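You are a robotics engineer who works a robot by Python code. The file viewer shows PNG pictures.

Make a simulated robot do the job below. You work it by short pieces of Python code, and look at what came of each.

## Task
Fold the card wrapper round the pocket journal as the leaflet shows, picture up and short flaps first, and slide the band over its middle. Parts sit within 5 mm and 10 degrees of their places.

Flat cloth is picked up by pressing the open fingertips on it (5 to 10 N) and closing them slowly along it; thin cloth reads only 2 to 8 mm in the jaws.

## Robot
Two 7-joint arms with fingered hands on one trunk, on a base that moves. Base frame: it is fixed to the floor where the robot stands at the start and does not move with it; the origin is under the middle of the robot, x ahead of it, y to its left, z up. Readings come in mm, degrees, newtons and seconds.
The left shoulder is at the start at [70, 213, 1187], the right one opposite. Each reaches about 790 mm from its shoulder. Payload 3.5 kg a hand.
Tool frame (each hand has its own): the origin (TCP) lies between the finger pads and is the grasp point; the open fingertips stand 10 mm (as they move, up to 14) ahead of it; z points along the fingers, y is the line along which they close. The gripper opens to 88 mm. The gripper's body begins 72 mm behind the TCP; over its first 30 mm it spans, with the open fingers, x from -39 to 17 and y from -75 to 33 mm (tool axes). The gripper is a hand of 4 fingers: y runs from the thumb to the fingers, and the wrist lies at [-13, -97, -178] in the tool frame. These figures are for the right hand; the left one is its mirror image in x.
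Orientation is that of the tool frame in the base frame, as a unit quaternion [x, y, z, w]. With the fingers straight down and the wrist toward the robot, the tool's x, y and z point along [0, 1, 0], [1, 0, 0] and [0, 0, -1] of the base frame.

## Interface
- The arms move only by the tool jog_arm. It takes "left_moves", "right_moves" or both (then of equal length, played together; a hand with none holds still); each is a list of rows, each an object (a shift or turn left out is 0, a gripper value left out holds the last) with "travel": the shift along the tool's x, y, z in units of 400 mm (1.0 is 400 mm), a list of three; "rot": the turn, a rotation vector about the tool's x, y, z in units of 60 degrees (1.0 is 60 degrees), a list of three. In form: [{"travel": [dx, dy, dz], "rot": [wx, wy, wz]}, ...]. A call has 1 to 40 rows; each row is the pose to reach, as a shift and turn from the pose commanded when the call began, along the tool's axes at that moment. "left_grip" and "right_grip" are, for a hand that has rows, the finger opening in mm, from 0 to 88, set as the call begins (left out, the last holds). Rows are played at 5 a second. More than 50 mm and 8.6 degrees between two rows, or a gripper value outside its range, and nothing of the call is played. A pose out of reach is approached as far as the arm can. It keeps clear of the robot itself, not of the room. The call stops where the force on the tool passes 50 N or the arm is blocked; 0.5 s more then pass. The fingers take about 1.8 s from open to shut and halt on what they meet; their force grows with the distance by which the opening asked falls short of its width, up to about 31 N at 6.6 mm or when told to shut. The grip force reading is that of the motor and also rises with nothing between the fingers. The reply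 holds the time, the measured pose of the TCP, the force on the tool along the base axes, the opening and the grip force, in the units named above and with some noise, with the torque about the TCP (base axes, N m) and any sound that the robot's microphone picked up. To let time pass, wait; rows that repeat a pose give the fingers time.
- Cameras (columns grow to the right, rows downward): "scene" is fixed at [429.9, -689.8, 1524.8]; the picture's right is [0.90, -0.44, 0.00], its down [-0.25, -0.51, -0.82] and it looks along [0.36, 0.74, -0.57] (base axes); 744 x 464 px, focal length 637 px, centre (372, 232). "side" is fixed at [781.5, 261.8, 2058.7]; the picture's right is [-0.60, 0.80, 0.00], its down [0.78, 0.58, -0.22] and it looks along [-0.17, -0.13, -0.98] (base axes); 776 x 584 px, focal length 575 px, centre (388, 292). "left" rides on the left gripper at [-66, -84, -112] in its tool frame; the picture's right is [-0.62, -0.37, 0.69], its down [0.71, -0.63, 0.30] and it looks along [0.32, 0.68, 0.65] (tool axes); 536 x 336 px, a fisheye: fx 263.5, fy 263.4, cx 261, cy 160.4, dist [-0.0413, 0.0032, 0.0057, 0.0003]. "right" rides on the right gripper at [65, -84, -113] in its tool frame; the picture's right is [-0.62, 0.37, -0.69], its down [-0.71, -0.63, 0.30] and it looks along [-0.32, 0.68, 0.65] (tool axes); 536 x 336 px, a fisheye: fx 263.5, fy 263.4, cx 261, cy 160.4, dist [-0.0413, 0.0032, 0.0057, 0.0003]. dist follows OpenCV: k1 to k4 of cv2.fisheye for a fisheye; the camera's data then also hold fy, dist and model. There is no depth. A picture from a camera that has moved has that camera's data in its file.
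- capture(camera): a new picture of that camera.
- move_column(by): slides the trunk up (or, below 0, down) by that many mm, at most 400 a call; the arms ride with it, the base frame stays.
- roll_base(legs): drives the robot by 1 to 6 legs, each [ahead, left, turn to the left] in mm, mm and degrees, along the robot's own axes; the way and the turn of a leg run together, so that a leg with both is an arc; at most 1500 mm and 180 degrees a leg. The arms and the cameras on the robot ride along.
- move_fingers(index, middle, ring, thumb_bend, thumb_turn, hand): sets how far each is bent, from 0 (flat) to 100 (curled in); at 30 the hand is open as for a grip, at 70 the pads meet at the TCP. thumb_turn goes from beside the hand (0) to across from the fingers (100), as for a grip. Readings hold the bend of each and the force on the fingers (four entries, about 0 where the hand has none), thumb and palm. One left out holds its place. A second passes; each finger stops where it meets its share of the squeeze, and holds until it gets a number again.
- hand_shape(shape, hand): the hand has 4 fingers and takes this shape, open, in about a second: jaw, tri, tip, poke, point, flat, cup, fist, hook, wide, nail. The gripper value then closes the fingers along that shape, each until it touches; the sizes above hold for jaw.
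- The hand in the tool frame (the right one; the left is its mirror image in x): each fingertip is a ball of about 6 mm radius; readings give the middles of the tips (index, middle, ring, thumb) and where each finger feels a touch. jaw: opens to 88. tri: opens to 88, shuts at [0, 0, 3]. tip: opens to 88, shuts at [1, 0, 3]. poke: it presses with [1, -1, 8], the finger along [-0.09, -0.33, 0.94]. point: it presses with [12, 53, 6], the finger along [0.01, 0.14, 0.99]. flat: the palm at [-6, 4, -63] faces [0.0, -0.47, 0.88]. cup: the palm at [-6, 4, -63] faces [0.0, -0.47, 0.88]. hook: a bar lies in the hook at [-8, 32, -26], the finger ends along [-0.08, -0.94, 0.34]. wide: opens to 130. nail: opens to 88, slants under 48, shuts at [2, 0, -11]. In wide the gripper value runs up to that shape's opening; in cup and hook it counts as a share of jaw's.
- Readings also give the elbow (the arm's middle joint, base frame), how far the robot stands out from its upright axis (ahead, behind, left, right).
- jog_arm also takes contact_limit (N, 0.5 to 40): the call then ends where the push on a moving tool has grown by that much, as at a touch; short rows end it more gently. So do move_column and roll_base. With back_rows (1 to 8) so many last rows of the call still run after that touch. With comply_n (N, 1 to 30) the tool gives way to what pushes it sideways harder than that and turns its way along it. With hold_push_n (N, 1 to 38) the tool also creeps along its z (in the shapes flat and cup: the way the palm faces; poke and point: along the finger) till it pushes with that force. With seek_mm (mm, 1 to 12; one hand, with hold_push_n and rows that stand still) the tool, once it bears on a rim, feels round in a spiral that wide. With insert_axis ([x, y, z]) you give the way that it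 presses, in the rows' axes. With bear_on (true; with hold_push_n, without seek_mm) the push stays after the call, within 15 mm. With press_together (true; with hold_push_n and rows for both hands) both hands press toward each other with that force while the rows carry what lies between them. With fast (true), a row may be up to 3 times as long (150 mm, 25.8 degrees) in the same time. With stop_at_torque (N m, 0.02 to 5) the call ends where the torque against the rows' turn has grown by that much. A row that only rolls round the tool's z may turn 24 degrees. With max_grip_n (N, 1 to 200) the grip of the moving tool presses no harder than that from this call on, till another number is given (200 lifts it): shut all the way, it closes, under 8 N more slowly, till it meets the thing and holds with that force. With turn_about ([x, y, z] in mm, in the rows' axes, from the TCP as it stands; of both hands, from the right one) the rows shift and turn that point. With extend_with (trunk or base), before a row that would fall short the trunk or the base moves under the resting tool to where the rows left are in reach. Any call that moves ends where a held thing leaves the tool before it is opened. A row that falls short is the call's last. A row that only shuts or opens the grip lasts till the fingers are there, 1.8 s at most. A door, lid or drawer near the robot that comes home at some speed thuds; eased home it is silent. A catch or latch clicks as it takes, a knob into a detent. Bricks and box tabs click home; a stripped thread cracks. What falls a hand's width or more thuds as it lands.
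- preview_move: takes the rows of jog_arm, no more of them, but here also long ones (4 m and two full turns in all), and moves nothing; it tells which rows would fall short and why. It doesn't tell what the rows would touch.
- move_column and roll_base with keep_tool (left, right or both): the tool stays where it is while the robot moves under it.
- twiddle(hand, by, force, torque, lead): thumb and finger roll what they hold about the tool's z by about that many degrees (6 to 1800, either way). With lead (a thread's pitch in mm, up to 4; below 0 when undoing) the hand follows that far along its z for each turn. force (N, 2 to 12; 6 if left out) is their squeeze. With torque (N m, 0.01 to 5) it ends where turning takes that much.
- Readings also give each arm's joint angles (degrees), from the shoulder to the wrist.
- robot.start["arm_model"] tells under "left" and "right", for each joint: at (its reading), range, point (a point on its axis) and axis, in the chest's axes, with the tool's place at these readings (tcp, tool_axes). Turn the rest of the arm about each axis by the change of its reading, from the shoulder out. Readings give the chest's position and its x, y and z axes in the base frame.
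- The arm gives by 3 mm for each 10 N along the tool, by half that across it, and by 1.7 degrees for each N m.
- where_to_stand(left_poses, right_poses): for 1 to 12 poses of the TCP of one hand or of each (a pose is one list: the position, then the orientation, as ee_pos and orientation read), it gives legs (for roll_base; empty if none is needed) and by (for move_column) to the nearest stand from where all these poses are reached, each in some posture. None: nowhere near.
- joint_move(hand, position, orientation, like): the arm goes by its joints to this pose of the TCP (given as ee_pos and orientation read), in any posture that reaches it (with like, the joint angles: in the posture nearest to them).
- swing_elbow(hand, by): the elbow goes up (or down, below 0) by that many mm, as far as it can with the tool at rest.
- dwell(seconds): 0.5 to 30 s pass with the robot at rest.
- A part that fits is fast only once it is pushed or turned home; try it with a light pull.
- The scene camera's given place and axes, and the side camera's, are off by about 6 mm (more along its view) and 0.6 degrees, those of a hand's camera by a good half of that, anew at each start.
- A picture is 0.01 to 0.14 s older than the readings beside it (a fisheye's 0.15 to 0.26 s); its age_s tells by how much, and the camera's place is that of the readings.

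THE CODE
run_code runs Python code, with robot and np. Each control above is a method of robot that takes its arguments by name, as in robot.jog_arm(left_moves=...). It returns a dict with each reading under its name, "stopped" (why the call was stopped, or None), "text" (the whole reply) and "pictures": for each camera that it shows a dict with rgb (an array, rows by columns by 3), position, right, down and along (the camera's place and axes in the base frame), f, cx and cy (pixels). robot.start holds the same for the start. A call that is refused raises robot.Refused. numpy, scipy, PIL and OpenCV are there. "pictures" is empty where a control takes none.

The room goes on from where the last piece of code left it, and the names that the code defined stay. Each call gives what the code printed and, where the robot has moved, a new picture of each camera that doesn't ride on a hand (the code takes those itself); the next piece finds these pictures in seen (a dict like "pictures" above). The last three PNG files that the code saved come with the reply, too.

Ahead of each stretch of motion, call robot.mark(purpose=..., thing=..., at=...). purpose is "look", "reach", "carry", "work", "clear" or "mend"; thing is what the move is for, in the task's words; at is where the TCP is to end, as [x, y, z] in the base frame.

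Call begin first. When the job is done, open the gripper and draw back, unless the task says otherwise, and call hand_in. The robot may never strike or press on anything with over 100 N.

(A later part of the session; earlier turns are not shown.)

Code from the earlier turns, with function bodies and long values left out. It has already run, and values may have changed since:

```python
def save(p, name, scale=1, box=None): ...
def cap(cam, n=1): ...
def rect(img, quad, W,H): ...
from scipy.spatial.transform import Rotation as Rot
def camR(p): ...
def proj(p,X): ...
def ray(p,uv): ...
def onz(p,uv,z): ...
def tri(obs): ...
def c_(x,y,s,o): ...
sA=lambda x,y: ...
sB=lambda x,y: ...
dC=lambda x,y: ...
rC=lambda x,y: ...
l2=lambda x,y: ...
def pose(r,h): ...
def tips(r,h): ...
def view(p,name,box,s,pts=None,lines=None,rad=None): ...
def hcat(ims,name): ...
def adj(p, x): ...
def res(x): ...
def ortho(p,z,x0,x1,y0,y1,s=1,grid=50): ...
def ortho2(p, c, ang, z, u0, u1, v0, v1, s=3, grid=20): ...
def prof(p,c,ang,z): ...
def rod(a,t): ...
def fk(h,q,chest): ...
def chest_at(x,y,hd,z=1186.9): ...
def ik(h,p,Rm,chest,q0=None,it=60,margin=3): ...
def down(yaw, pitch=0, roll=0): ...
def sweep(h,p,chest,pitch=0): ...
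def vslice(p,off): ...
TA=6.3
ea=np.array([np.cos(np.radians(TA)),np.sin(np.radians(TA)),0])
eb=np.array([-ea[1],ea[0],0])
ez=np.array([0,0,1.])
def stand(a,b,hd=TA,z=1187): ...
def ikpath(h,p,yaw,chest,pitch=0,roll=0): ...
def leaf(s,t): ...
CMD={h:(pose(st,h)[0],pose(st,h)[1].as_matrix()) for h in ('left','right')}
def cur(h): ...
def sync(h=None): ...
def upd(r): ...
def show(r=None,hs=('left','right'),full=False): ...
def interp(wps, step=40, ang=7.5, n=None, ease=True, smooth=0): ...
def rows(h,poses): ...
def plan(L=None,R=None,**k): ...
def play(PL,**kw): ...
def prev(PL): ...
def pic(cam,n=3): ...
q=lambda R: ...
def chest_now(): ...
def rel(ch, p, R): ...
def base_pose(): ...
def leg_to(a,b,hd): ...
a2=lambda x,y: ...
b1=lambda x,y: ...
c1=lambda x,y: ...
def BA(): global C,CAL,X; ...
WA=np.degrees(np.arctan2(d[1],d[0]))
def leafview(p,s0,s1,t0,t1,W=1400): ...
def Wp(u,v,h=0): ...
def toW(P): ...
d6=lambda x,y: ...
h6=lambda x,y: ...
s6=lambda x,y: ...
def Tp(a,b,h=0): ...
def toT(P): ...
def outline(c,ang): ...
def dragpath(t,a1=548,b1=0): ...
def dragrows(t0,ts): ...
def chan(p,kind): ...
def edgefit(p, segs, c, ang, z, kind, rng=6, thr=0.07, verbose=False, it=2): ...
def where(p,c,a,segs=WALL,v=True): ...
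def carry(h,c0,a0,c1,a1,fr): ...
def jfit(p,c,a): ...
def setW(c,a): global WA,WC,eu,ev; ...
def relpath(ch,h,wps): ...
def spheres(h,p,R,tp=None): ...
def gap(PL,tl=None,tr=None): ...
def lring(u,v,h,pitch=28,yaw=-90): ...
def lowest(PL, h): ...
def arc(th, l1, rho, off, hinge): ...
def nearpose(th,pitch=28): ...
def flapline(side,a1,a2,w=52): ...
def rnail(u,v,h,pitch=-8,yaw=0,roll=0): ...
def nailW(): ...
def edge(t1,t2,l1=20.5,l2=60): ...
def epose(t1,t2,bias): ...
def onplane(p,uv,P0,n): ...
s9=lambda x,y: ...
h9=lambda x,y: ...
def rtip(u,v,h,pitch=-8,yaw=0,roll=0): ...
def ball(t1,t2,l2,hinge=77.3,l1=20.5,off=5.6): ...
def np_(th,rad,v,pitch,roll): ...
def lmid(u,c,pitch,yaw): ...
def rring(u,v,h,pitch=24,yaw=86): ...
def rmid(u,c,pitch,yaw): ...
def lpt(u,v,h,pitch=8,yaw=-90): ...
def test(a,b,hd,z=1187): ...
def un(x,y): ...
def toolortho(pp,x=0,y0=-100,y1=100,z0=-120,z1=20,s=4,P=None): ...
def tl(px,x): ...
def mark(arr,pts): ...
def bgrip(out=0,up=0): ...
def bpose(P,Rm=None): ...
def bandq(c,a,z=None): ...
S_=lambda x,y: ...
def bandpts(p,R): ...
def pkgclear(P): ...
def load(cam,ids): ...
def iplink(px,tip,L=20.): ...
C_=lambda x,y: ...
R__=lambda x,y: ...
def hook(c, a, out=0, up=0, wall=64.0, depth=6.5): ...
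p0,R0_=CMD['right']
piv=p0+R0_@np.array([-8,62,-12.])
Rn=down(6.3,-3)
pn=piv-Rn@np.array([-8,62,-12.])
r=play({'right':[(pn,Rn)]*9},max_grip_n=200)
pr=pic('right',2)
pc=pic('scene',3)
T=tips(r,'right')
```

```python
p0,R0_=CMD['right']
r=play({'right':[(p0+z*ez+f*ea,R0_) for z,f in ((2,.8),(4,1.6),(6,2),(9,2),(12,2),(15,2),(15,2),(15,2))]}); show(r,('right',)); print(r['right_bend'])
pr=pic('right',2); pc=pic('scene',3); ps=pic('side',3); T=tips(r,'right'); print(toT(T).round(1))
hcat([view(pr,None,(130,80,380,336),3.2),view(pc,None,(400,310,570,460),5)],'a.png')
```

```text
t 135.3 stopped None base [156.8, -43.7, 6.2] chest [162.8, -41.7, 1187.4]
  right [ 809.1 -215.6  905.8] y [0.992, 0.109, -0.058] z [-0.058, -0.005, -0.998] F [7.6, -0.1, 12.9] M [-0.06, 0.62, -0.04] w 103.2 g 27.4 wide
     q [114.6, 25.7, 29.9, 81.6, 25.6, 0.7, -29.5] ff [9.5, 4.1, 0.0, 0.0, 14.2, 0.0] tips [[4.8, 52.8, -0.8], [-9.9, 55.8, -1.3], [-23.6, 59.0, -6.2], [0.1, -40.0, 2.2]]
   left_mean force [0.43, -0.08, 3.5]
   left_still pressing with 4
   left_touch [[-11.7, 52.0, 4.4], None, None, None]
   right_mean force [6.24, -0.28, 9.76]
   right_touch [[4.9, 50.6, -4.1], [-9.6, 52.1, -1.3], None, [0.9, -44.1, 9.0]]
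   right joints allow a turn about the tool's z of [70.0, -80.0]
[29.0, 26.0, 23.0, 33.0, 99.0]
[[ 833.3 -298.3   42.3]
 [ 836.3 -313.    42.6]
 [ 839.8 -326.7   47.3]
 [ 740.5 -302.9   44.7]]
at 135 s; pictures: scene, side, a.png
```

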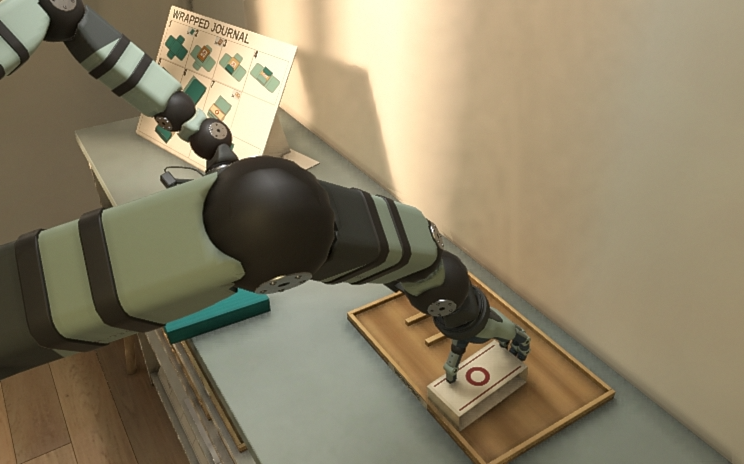

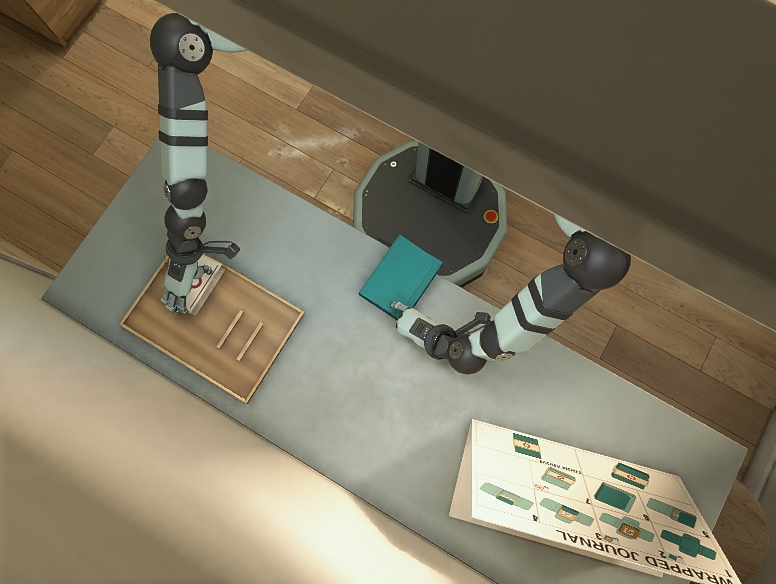

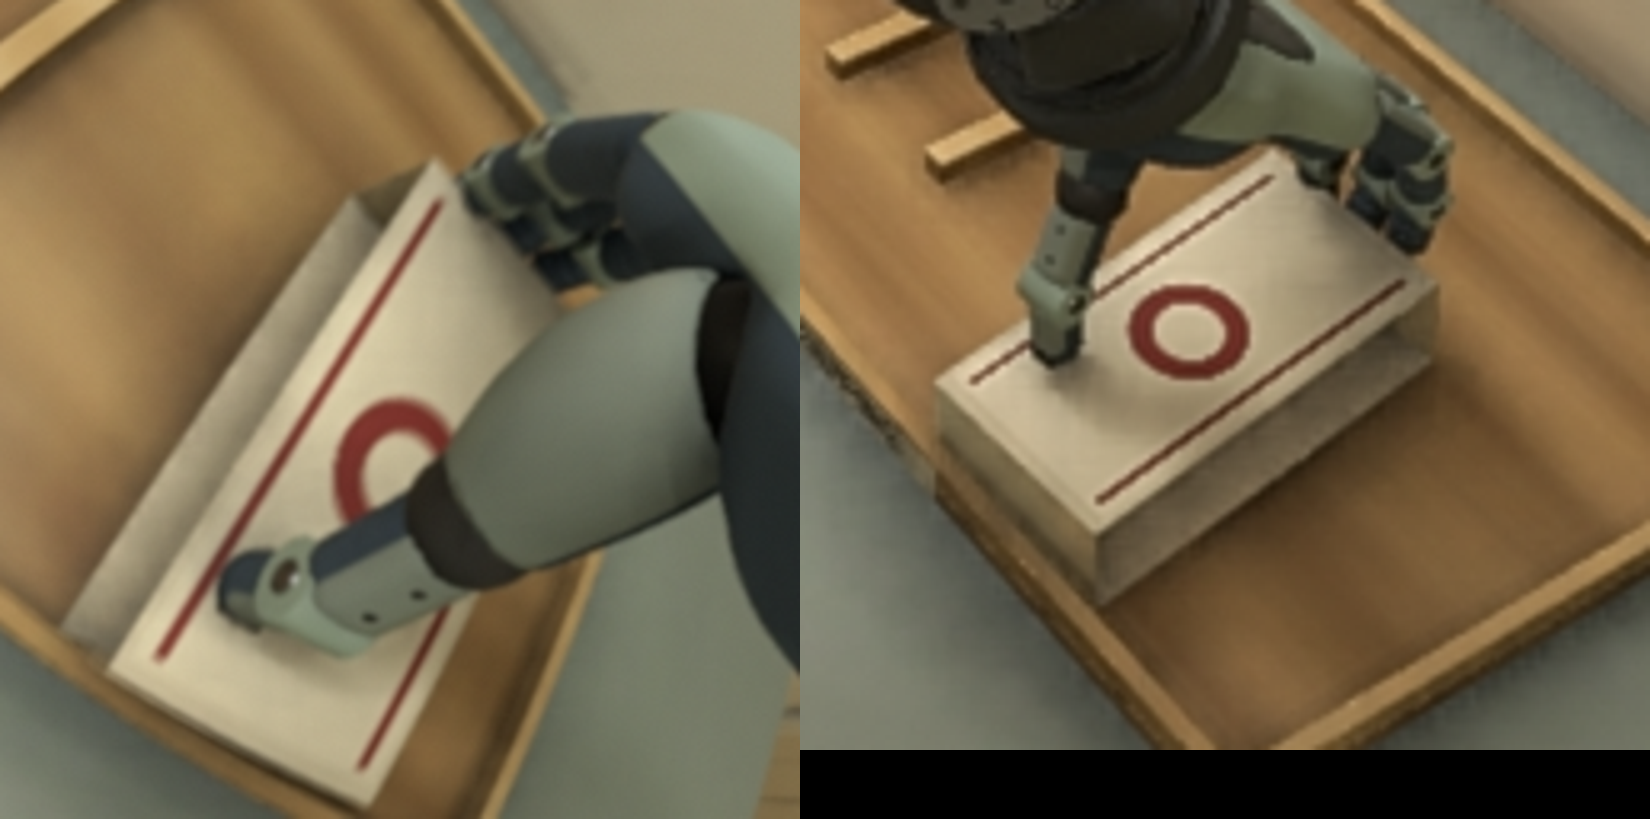

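```python
for j in robot.start['arm_model']['right']['joints'] if 'joints' in robot.start['arm_model']['right'] else [robot.start['arm_model']['right']]: print(j)
RHO=55
c_=Tp(770,-318,36.2); a_=11.
def pinchpose(c,a,du=9,hh=11.5,rho=RHO):
    # c: top centre of the band; thumb ball du inside the trailing opening, hh over the band's underside
    y=np.array([np.cos(np.radians(a)),np.sin(np.radians(a)),0]); x=np.array([-y[1],y[0],0]); Rm=down(a,0,-rho)
    return (c+59.05*y+(30-du)*x+(hh-31)*ez-Rm@np.array([0,0,3.]),Rm)
pp=pinchpose(c_,a_); print(pp[0],pp[1].round(2))
up=(CMD['right'][0]+30*ez,CMD['right'][1])
pre=(pp[0]-45*pp[1][:,2],pp[1])
rr=prev(plan(R=[up,pre,pp],step=45,ang=8))
sl=[pinchpose(Wp(u,0,28),WA+90) for u in (-120,-64)]
q=lambda P:list(P[0])+list(Rot.from_matrix(P[1]).as_quat())
w=robot.where_to_stand(left_poses=[q(CMD['left'])],right_poses=[q(s) for s in sl]); print(w['text'] if isinstance(w,dict) and 'text' in w else w)
```

```text
{'at': [166.56, 31.84, 23.61, 123.62, 38.48, -7.6, -14.64], 'range': [[-66.0, 170.0], [-23.0, 147.0], [-147.0, 147.0], [2.0, 144.0], [-84.0, 84.0], [-115.0, 115.0], [-172.0, 172.0]], 'point': [[67.1, -145.2, 0.3], [67.1, -212.7, 0.4], [84.4, -259.4, 73.6], [152.0, -358.5, 244.2], [321.3, -238.3, 161.6], [372.0, -240.7, 110.1], [405.3, -240.8, 66.3]], 'axis': [[0.0, -1.0, 0.0001], [0.9732, 0.0, -0.2301], [0.1955, -0.5274, 0.8268], [-0.2786, 0.7785, 0.5624], [-0.6835, 0.2507, -0.6856], [-0.2018, -0.9675, -0.1526], [0.605, -0.0006, -0.7962]], 'slides': [False, False, False, False, False, False, False], 'tcp': [469.6, -228.2, -67.3], 'tool_axes': [[0.0006, 1.0, -0.0003], [1.0, -0.0006, 0.004], [0.004, -0.0003, -1.0]]}
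[ 853.7 -197.3  879.6] [[-0.1  1.   0.2]
 [ 0.6  0.2 -0.8]
 [-0.8  0.  -0.6]]
every row is in reach
right fingertips at the last pose, as now bent (base frame): [[906.0, -184.0, 876.0], [909.0, -191.0, 888.0], [913.0, -194.0, 902.0], [818.0, -207.0, 878.0]]
legs: [[0.0, 75.0, 0.0], [0.0, 0.0, -15.0]]
by: 0.0
at 135 s; pictures: scene, side
```

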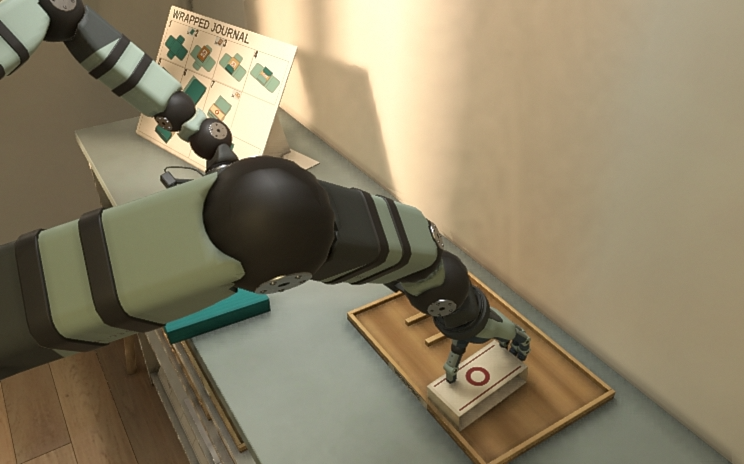

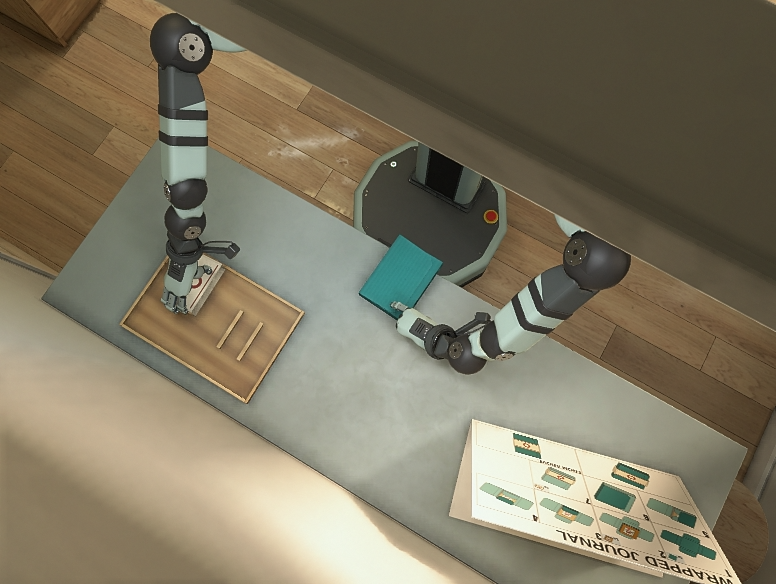

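```python
p0,R0_=CMD['right']
robot.mark(purpose='mend',thing='band',at=pp[0].round().tolist())
w1=(p0+4*ez+2*ea,R0_); w2=(p0+12*ez+5*ea,R0_); w3=(p0+28*ez+12*ea+6*eb,down(7,-2,-4)); w4=(p0+44*ez+22*ea+20*eb,down(8,-1,-11)); w5=(p0+50*ez+28*ea+32*eb,down(8.5,-1,-16))
r=play({'right':[(p0+1*ez,R0_),w1,w2,w3,w4,w5]},right_grip=114); show(r)
pr=pic('right',3); pc=pic('scene',5); ps=pic('side',6)
hcat([view(ps,None,(150,235,270,355),7),view(pc,None,(400,320,560,450),6)],'a.png')
save(pr,'r.png',2.5)
ortho2(ps,Tp(0,0,0),TA,874,680,950,-430,-100,s=3,grid=20)[0].save('b.png')
```

```text
t 137.1 stopped None base [156.8, -43.7, 6.2] chest [162.0, -43.9, 1188.2]
  left [605.2 179.6 880. ] y [0.04, -0.988, 0.152] z [0.005, -0.151, -0.988] F [0.9, 0.8, 4.4] M [-0.22, 0.1, 0.02] w 80.6 g 0.0 point
     q [113.5, 34.5, 18.5, 92.4, -14.1, -39.9, -106.2] ff [4.6, 0.1, 0.1, 0.0, 0.1, 0.0] tips [[-12.3, 52.5, -1.1], [7.1, -6.3, -47.8], [21.2, -8.4, -52.6], [-15.2, 25.9, -22.2]]
  right [ 828.7 -182.3  948.5] y [0.988, 0.153, -0.014] z [0.028, -0.272, -0.962] F [0.1, -0.5, 0.8] M [-0.04, 0.02, 0.0] w 114.7 g 0.0 wide
     q [117.3, 11.4, 30.6, 76.8, 38.5, 2.2, -29.3] ff [0.1, 0.0, 0.1, 0.0, 0.1, 0.0] tips [[5.1, 62.2, -5.9], [-8.9, 63.1, -4.9], [-22.3, 62.9, -8.0], [0.2, -63.0, -6.4]]
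   left_still pressing with 4
   left_touch [[-13.0, 53.1, 3.1], None, None, None]
   right joints allow a turn about the tool's z of [50.0, -80.0]
at 137 s; pictures: scene, side, a.png, r.png, b.png
```

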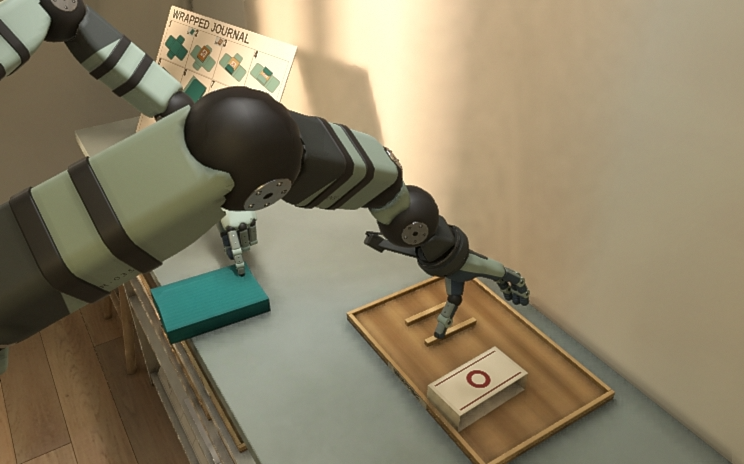

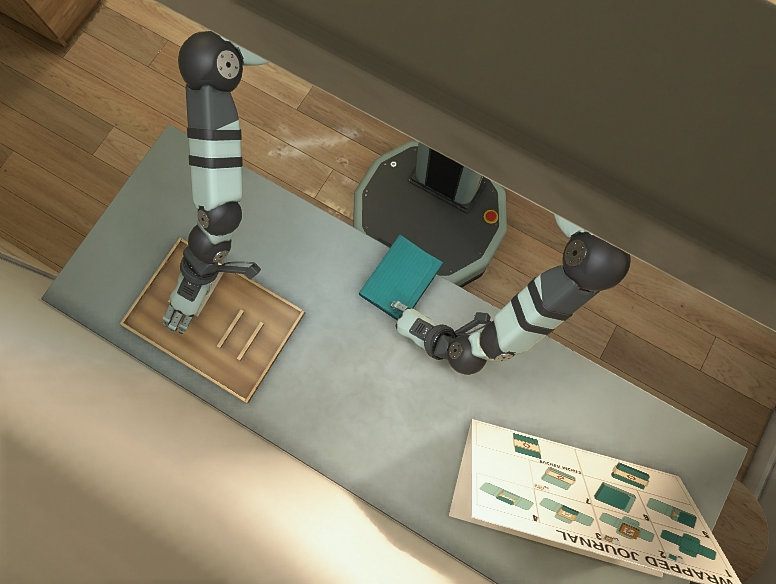

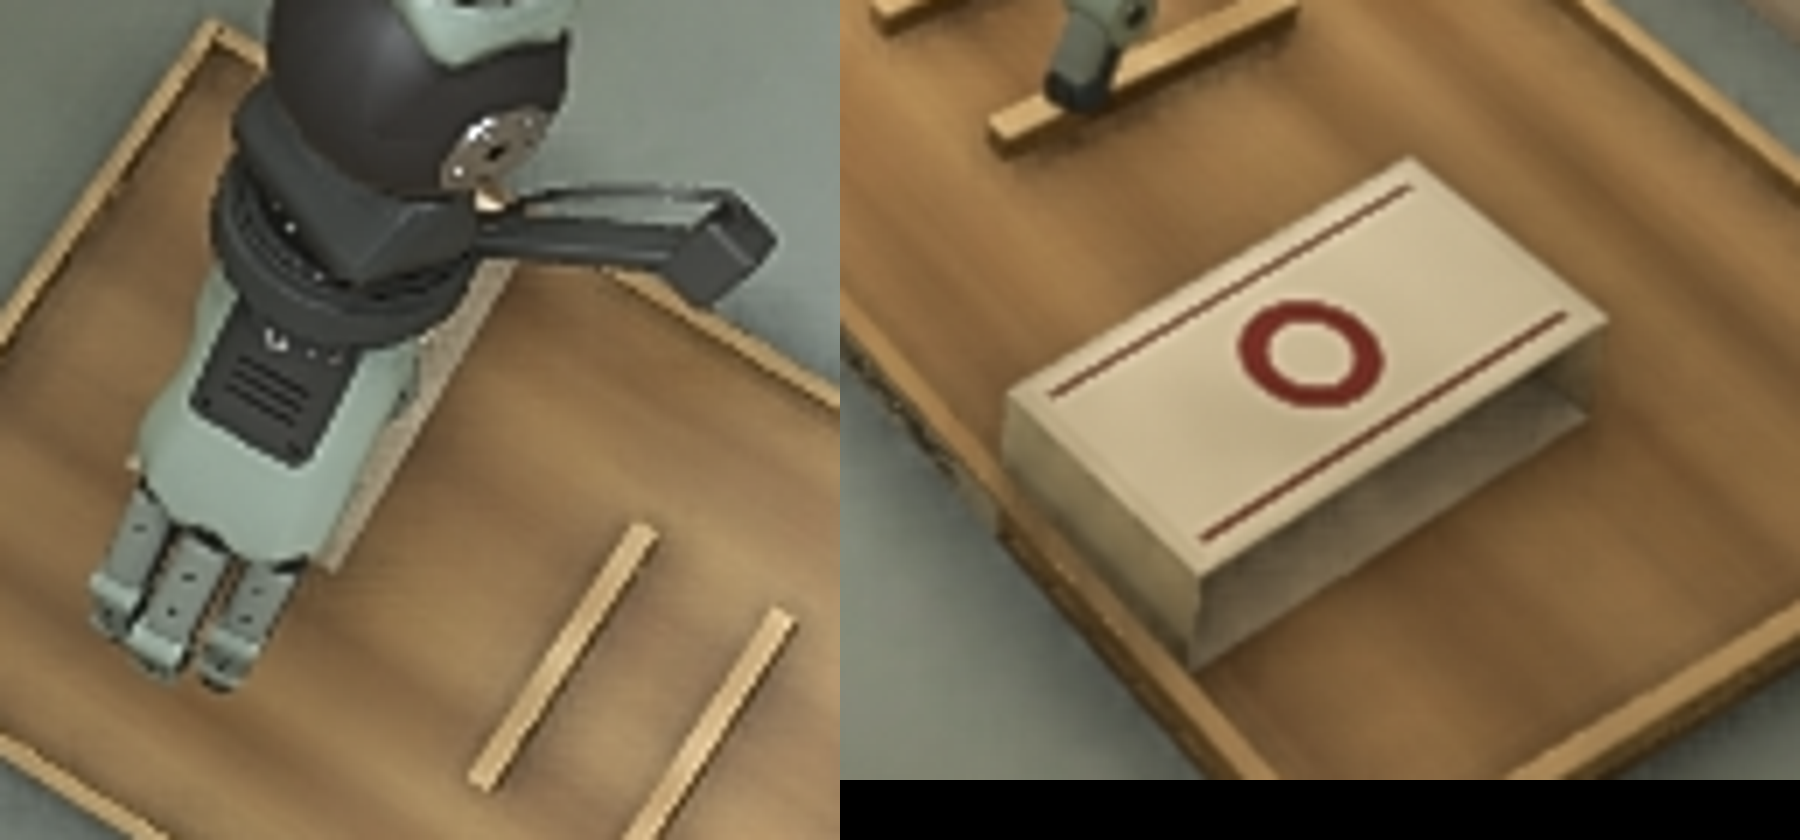

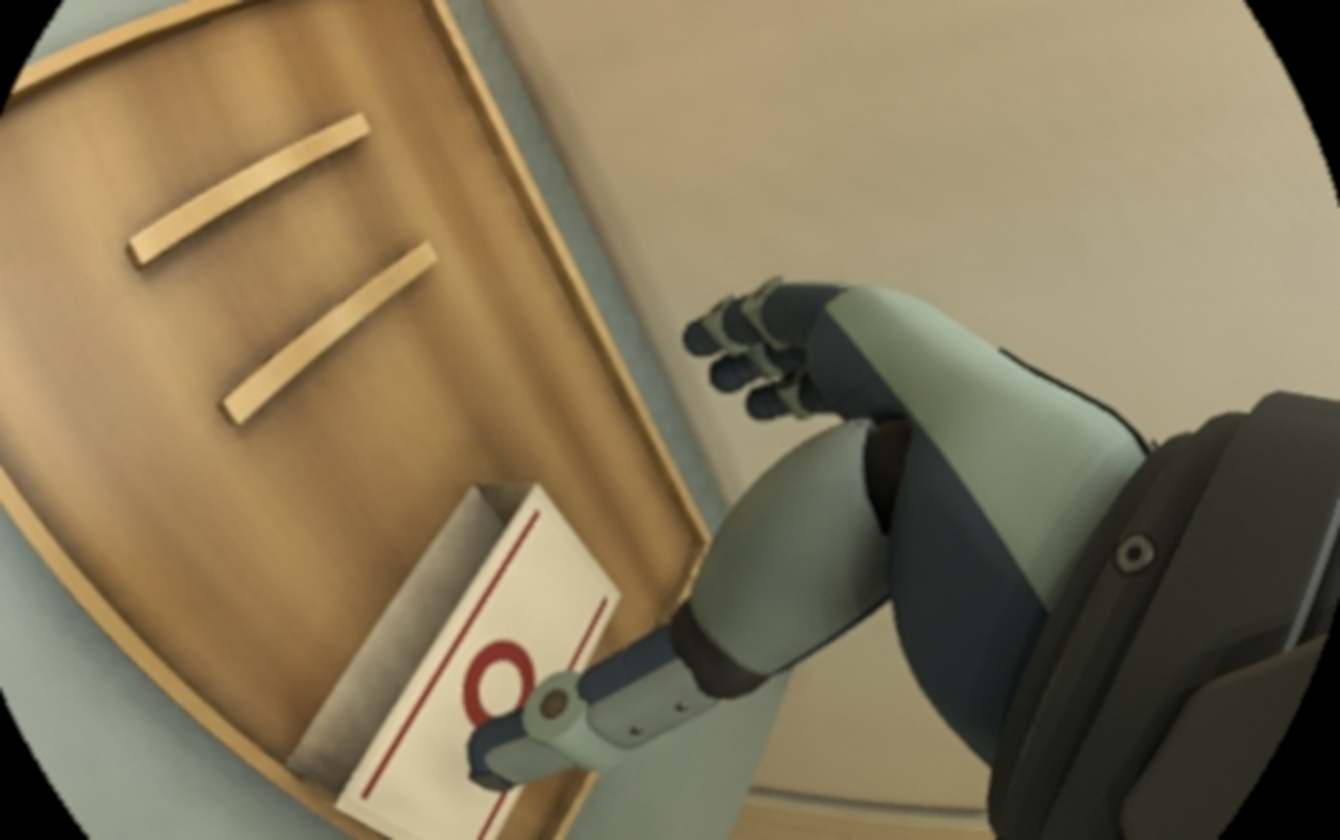

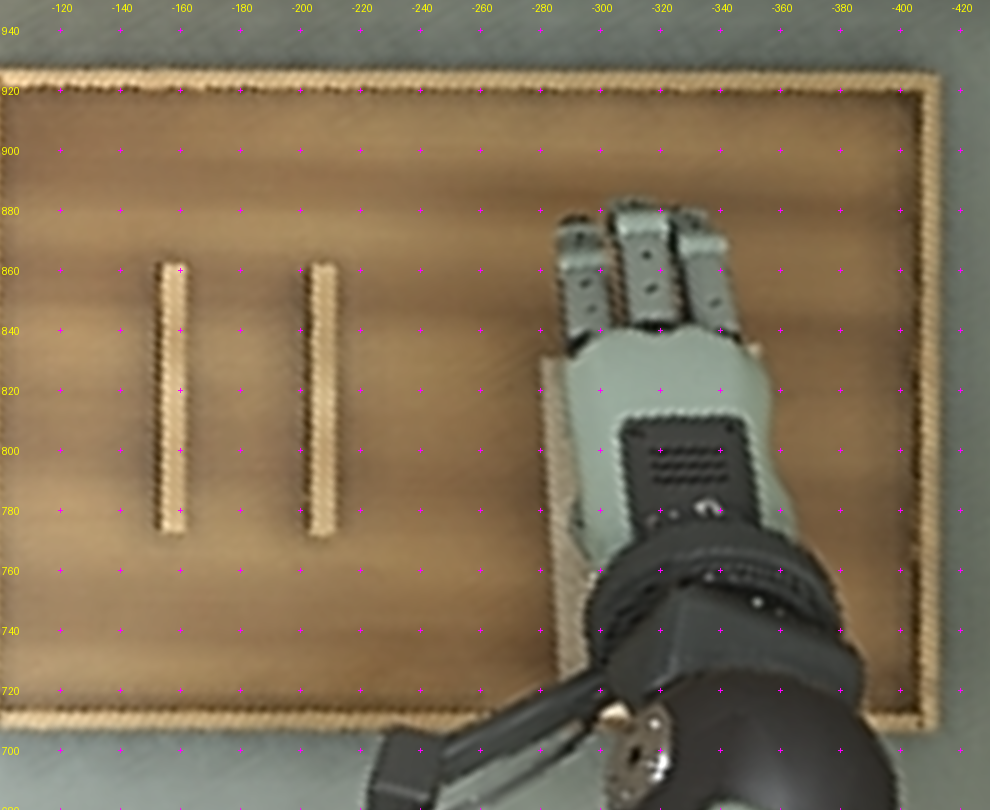

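```python
C_=lambda x,y:(400+(x-840)/6,320+y/6)
Cs={k:onz(pc,C_(*v),897.4) for k,v in dict(nl=(1007,393),nr=(1199,571),fr=(1609,320),fl=(1411,155)).items()}
for k,v in Cs.items(): print(k,v.round(1))
for k,v in dict(fl=(538,484),fr=(620,594),nl=(336,806)).items(): print('right',k,onz(pr,(v[0]/2.5,v[1]/2.5),897.4).round(1), tri([(pr,(v[0]/2.5,v[1]/2.5)),(pc,proj(pc,Cs[k])[0])])[0].round(1))
BC=np.mean(list(Cs.values()),0); dv=Cs['fr']+Cs['fl']-Cs['nr']-Cs['nl']; BA_=np.degrees(np.arctan2(dv[1],dv[0])); print(BC,BA_,np.linalg.norm(dv)/2)
Bq=bandq(BC,BA_)
yb=np.array([np.cos(np.radians(BA_)),np.sin(np.radians(BA_)),0]); xb=np.array([-yb[1],yb[0],0])
pp=pinchpose(BC,BA_); pre=pinchpose(BC,BA_,du=-16,hh=19)
mid=((CMD['right'][0]+pre[0])/2+22*xb+14*ez+4*yb,down(8.5,-.5,-37))
PL=plan(R=[mid,pre],n=10,smooth=1); rr=prev({'right':PL['right']+[pp]})
def camlow(P):
    p,R_=P; c=np.array([65,-84,-113.]); r_=np.array([-.62,.37,-.69]); d_=np.array([-.71,-.63,.3]); a_=np.array([-.32,.68,.65])
    Q=np.array([c+i*16*r_+j*12*d_+k*a_ for i in(-1,1) for j in(-1,1) for k in(2,-24)])@R_.T+p
    return toT(Q[np.argmin(Q[:,2])]).round(0)
print('camera low corner',camlow(pre),camlow(pp))
for i,(p_,R_) in enumerate(PL['right']):
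    w_=max(30,114-70*0.2*(i+1))/2+6; t=p_+np.array([[0,-w_,0],[5,w_,0]])@R_.T-BC
    print(i,np.c_[t@xb,t@yb,t@ez].round().tolist())
```

```text
nl [ 739.5 -210.7  897.4]
nr [ 750.7 -268.3  897.4]
fr [ 867.1 -249.6  897.4]
fl [ 857.6 -189.4  897.4]
right fl [ 858.7 -193.8  897.4] [ 855.7 -191.8  900.6]
right fr [ 868.4 -252.2  897.4] [ 866.4 -250.5  899. ]
right nl [ 741.1 -213.8  897.4] [ 739.9 -212.   899.1]
[ 803.7 -229.5  897.4] 9.677671488425927 118.95538477378818
every row is in reach
right fingertips at the last pose, as now bent (base frame): [[918.0, -178.0, 879.0], [921.0, -187.0, 890.0], [922.0, -192.0, 903.0], [796.0, -202.0, 883.0]]
camera low corner [ 741. -137.   18.] [ 743. -162.   10.]
0 [[47.0, -20.0, 49.0], [49.0, 92.0, 46.0]]
1 [[51.0, -10.0, 46.0], [54.0, 88.0, 43.0]]
2 [[56.0, 0.0, 43.0], [59.0, 84.0, 39.0]]
3 [[61.0, 11.0, 39.0], [64.0, 81.0, 36.0]]
4 [[65.0, 21.0, 34.0], [68.0, 77.0, 31.0]]
5 [[64.0, 30.0, 27.0], [67.0, 73.0, 23.0]]
6 [[60.0, 33.0, 17.0], [63.0, 75.0, 13.0]]
7 [[55.0, 35.0, 6.0], [58.0, 77.0, 2.0]]
8 [[51.0, 37.0, -4.0], [54.0, 79.0, -8.0]]
9 [[48.0, 38.0, -10.0], [51.0, 80.0, -14.0]]
at 137 s; pictures: scene, side
```

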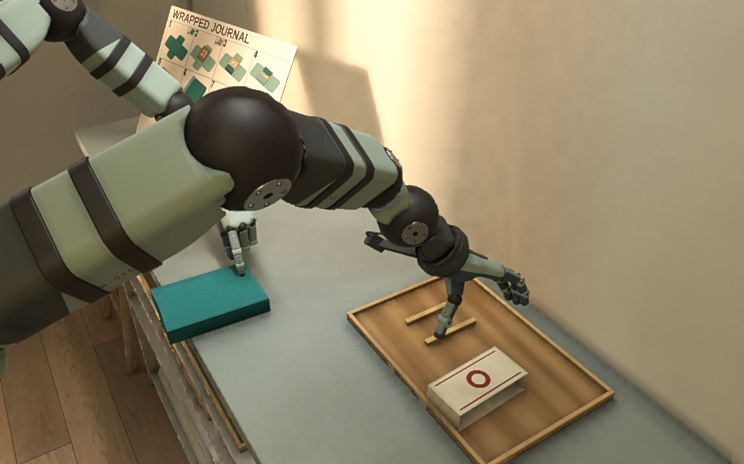

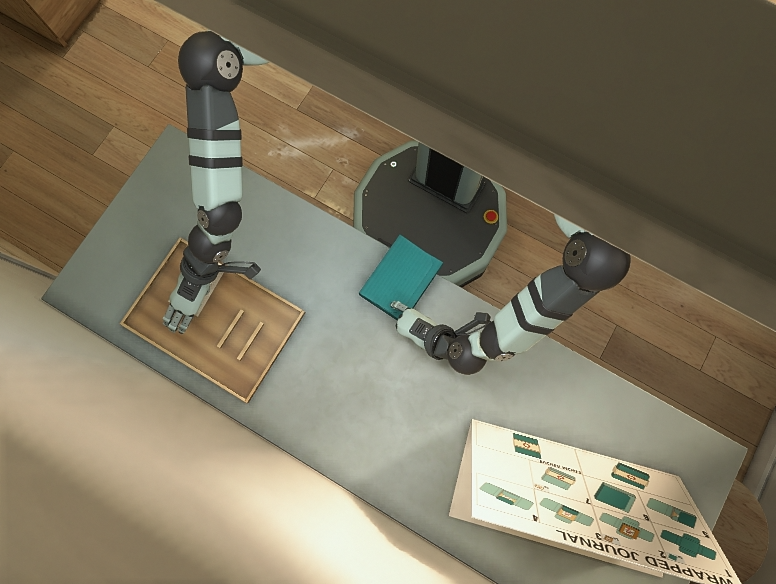

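```python
BA_=9.4; BC=np.array([803.9,-230.1,897.4]); Bq=bandq(BC,BA_); Bb=[q-31*ez for q in Bq]
yb=np.array([np.cos(np.radians(BA_)),np.sin(np.radians(BA_)),0]); xb=np.array([-yb[1],yb[0],0])
pre=pinchpose(BC,BA_,du=-14,hh=17)
PL=plan(R=[mid,pre],n=11,smooth=1)
r=play(PL,right_grip=28); show(r)
pr=pic('right',3); pc=pic('scene',5); ps=pic('side',5); T=tips(r,'right')
print('tips: into opening, along, over floor',np.c_[30-(T-BC)@xb,(T-BC)@yb,(T-BC)@ez+31].round(1))
hcat([view(ps,None,(160,255,280,365),7,lines=[Bq,Bb],pts=T,rad=6),view(pc,None,(400,300,560,440),5.5,lines=[Bq,Bb],pts=T,rad=6)],'a.png')
view(pr,'r.png',(60,20,420,336),3.5,lines=[Bq,Bb],pts=T,rad=6)
```

```text
t 140.4 stopped None base [156.8, -43.7, 6.2] chest [161.9, -43.6, 1188.1]
  left [605.3 179.7 880.5] y [0.04, -0.987, 0.154] z [0.005, -0.153, -0.988] F [-0.3, -0.1, 4.9] M [-0.3, 0.01, 0.0] w 80.6 g 0.0 point
     q [113.6, 34.5, 18.5, 92.3, -14.2, -40.0, -106.1] ff [5.2, 0.1, 0.0, 0.1, 0.0, 0.1] tips [[-12.0, 52.5, 0.1], [7.1, -6.3, -47.8], [21.2, -8.4, -52.6], [-15.2, 25.9, -22.2]]
  right [ 858.  -174.7  885. ] y [0.987, 0.161, -0.001] z [0.131, -0.806, -0.578] F [-0.5, -0.5, 0.0] M [0.03, -0.02, 0.01] w 28.6 g 0.0 wide
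     q [84.8, -19.7, 6.6, 30.5, 58.5, -2.6, -39.0] ff [0.0, 0.0, 0.0, 0.1, 0.0, 0.0] tips [[4.7, 20.2, 3.2], [-9.2, 18.7, 2.7], [-22.6, 19.6, -1.2], [0.0, -20.7, 2.4]]
   left_still pressing with 4
   left_touch [[-12.8, 52.1, 3.5], None, None, None]
   right joints allow a turn about the tool's z of [0.0, -60.0]
tips: into opening, along, over floor [[-15.9  82.6  12.9]
 [ -8.3  81.1  24.5]
 [ -3.7  82.   37.7]
 [-13.9  41.7  17.2]]
at 140 s; pictures: scene, side, a.png, r.png
```

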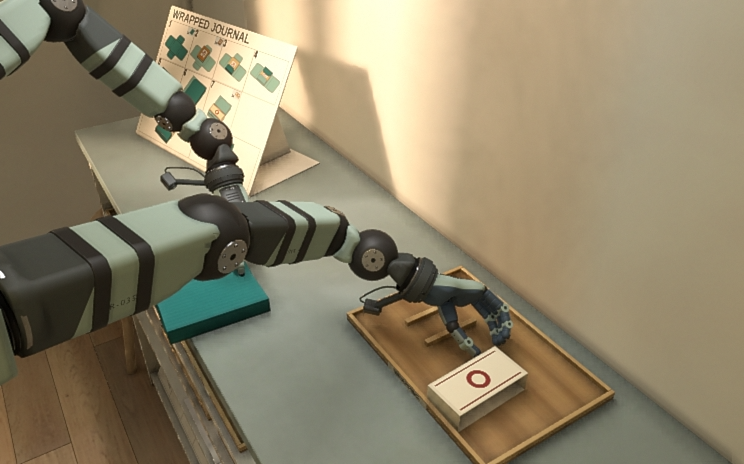

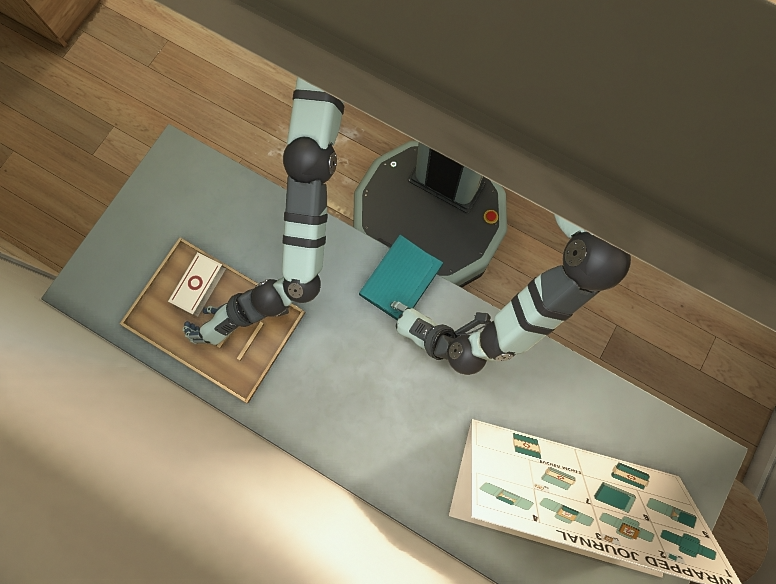

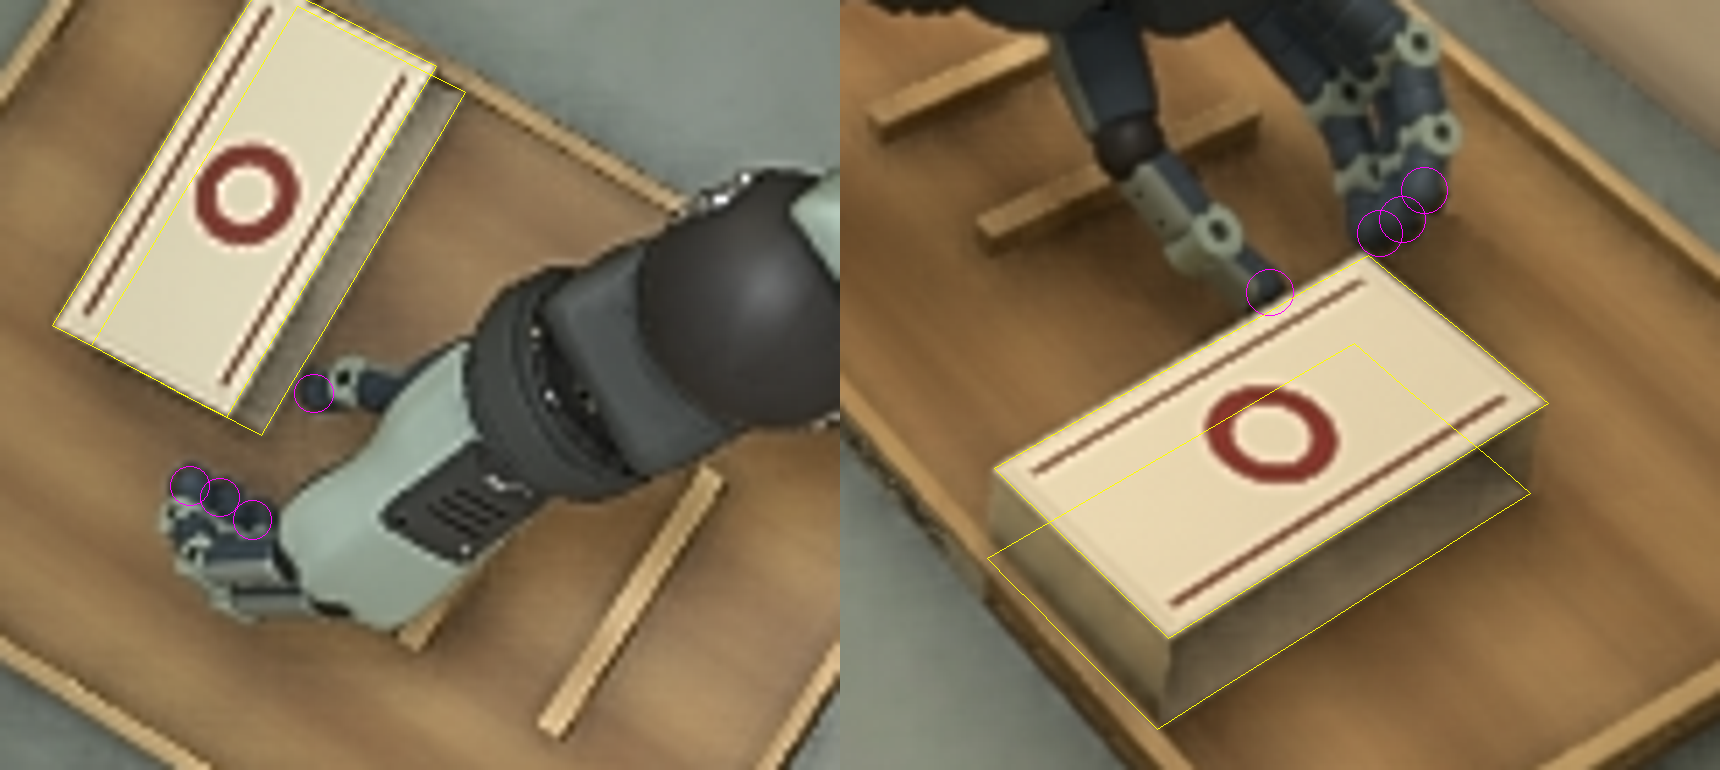

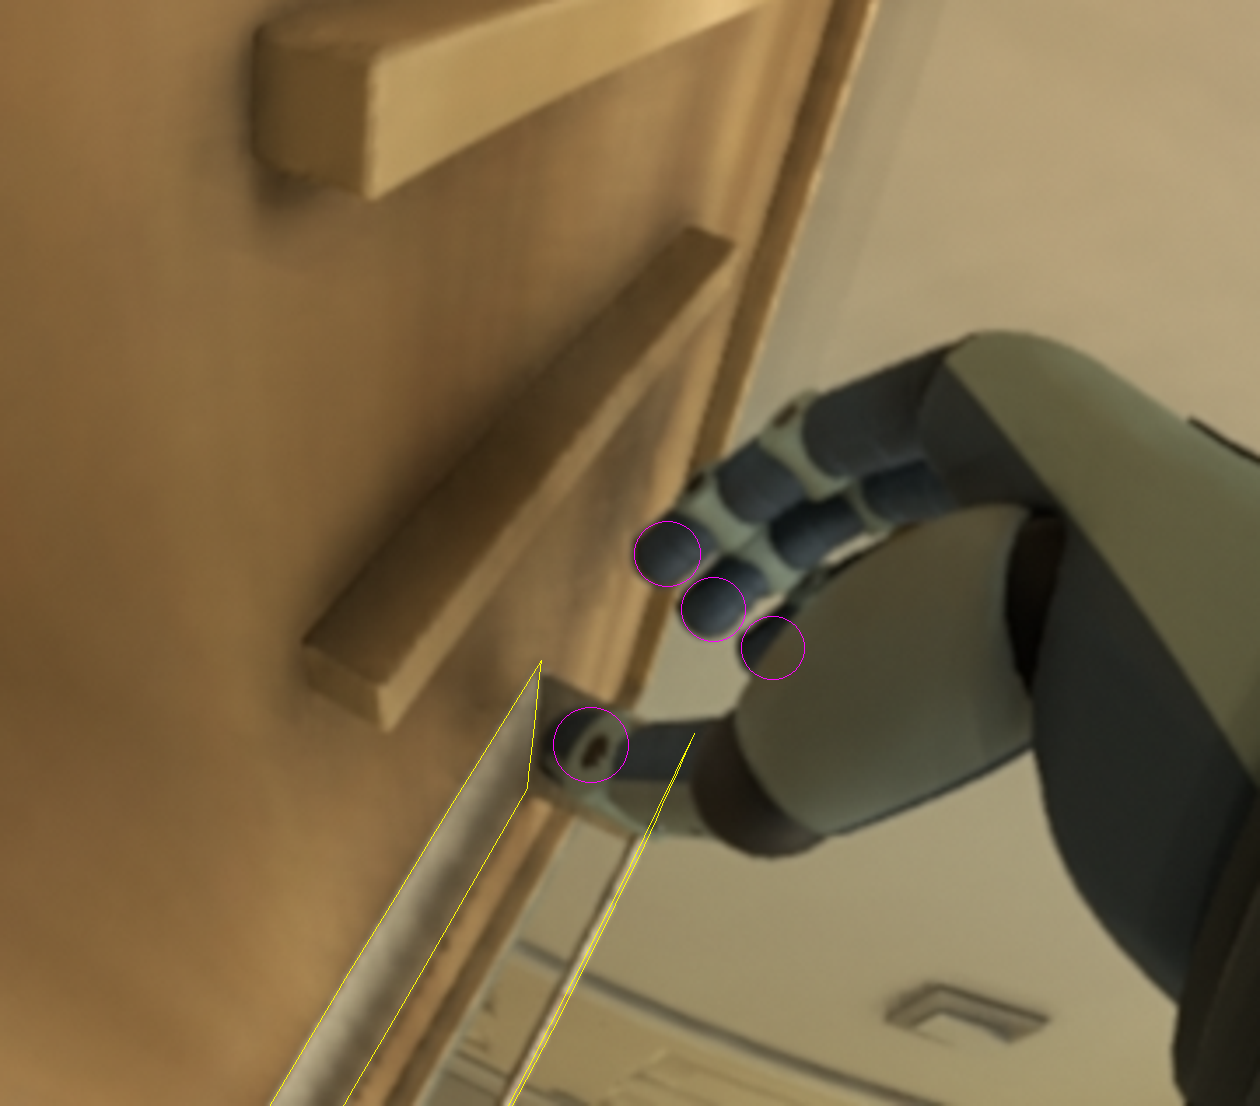

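```python
def pk_(du,hh,dy): 
    p_,R_=pinchpose(BC,BA_,du=du,hh=hh); return (p_+dy*yb,R_)
PL={'right':[pk_(-11,14,-.7),pk_(-5,12,-1.5),pk_(1,11.4,-2),pk_(6,11.3,-2),pk_(9.5,11.3,-2)]}
r=play(PL); show(r,('right',)); T=tips(r,'right')
print('tips: into opening, along, over floor',np.c_[30-(T-BC)@xb,(T-BC)@yb,(T-BC)@ez+31].round(1))
pr=pic('right',3); pc=pic('scene',4); ps=pic('side',4)
hcat([view(ps,None,(160,255,280,365),7,lines=[Bq,Bb],pts=T,rad=6),view(pc,None,(400,300,560,440),5.5,lines=[Bq,Bb],pts=T,rad=6)],'a.png')
view(pr,'r.png',(60,20,420,336),3.5,lines=[Bq,Bb],pts=T,rad=6)
```

```text
t 141.9 stopped None base [156.8, -43.8, 6.2] chest [162.1, -43.6, 1188.1]
  right [ 856.7 -199.8  879.4] y [0.987, 0.162, -0.003] z [0.131, -0.807, -0.576] F [0.9, 0.0, -0.1] M [0.02, -0.01, -0.01] w 28.6 g 0.1 wide
     q [88.1, -16.4, 8.4, 38.7, 56.6, 1.8, -36.4] ff [0.1, 0.0, 0.1, 0.0, 0.0, 0.0] tips [[4.7, 20.2, 3.2], [-9.2, 18.7, 2.7], [-22.6, 19.6, -1.2], [0.0, -20.7, 2.4]]
   left_still pressing with 4
   left_touch [[-11.8, 51.8, 3.8], None, None, None]
   right joints allow a turn about the tool's z of [10.0, -60.0]
tips: into opening, along, over floor [[ 8.7 77.2  7.3]
 [16.3 75.7 18.9]
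 [20.8 76.7 32.1]
 [10.7 36.3 11.7]]
at 142 s; pictures: scene, side, a.png, r.png
```

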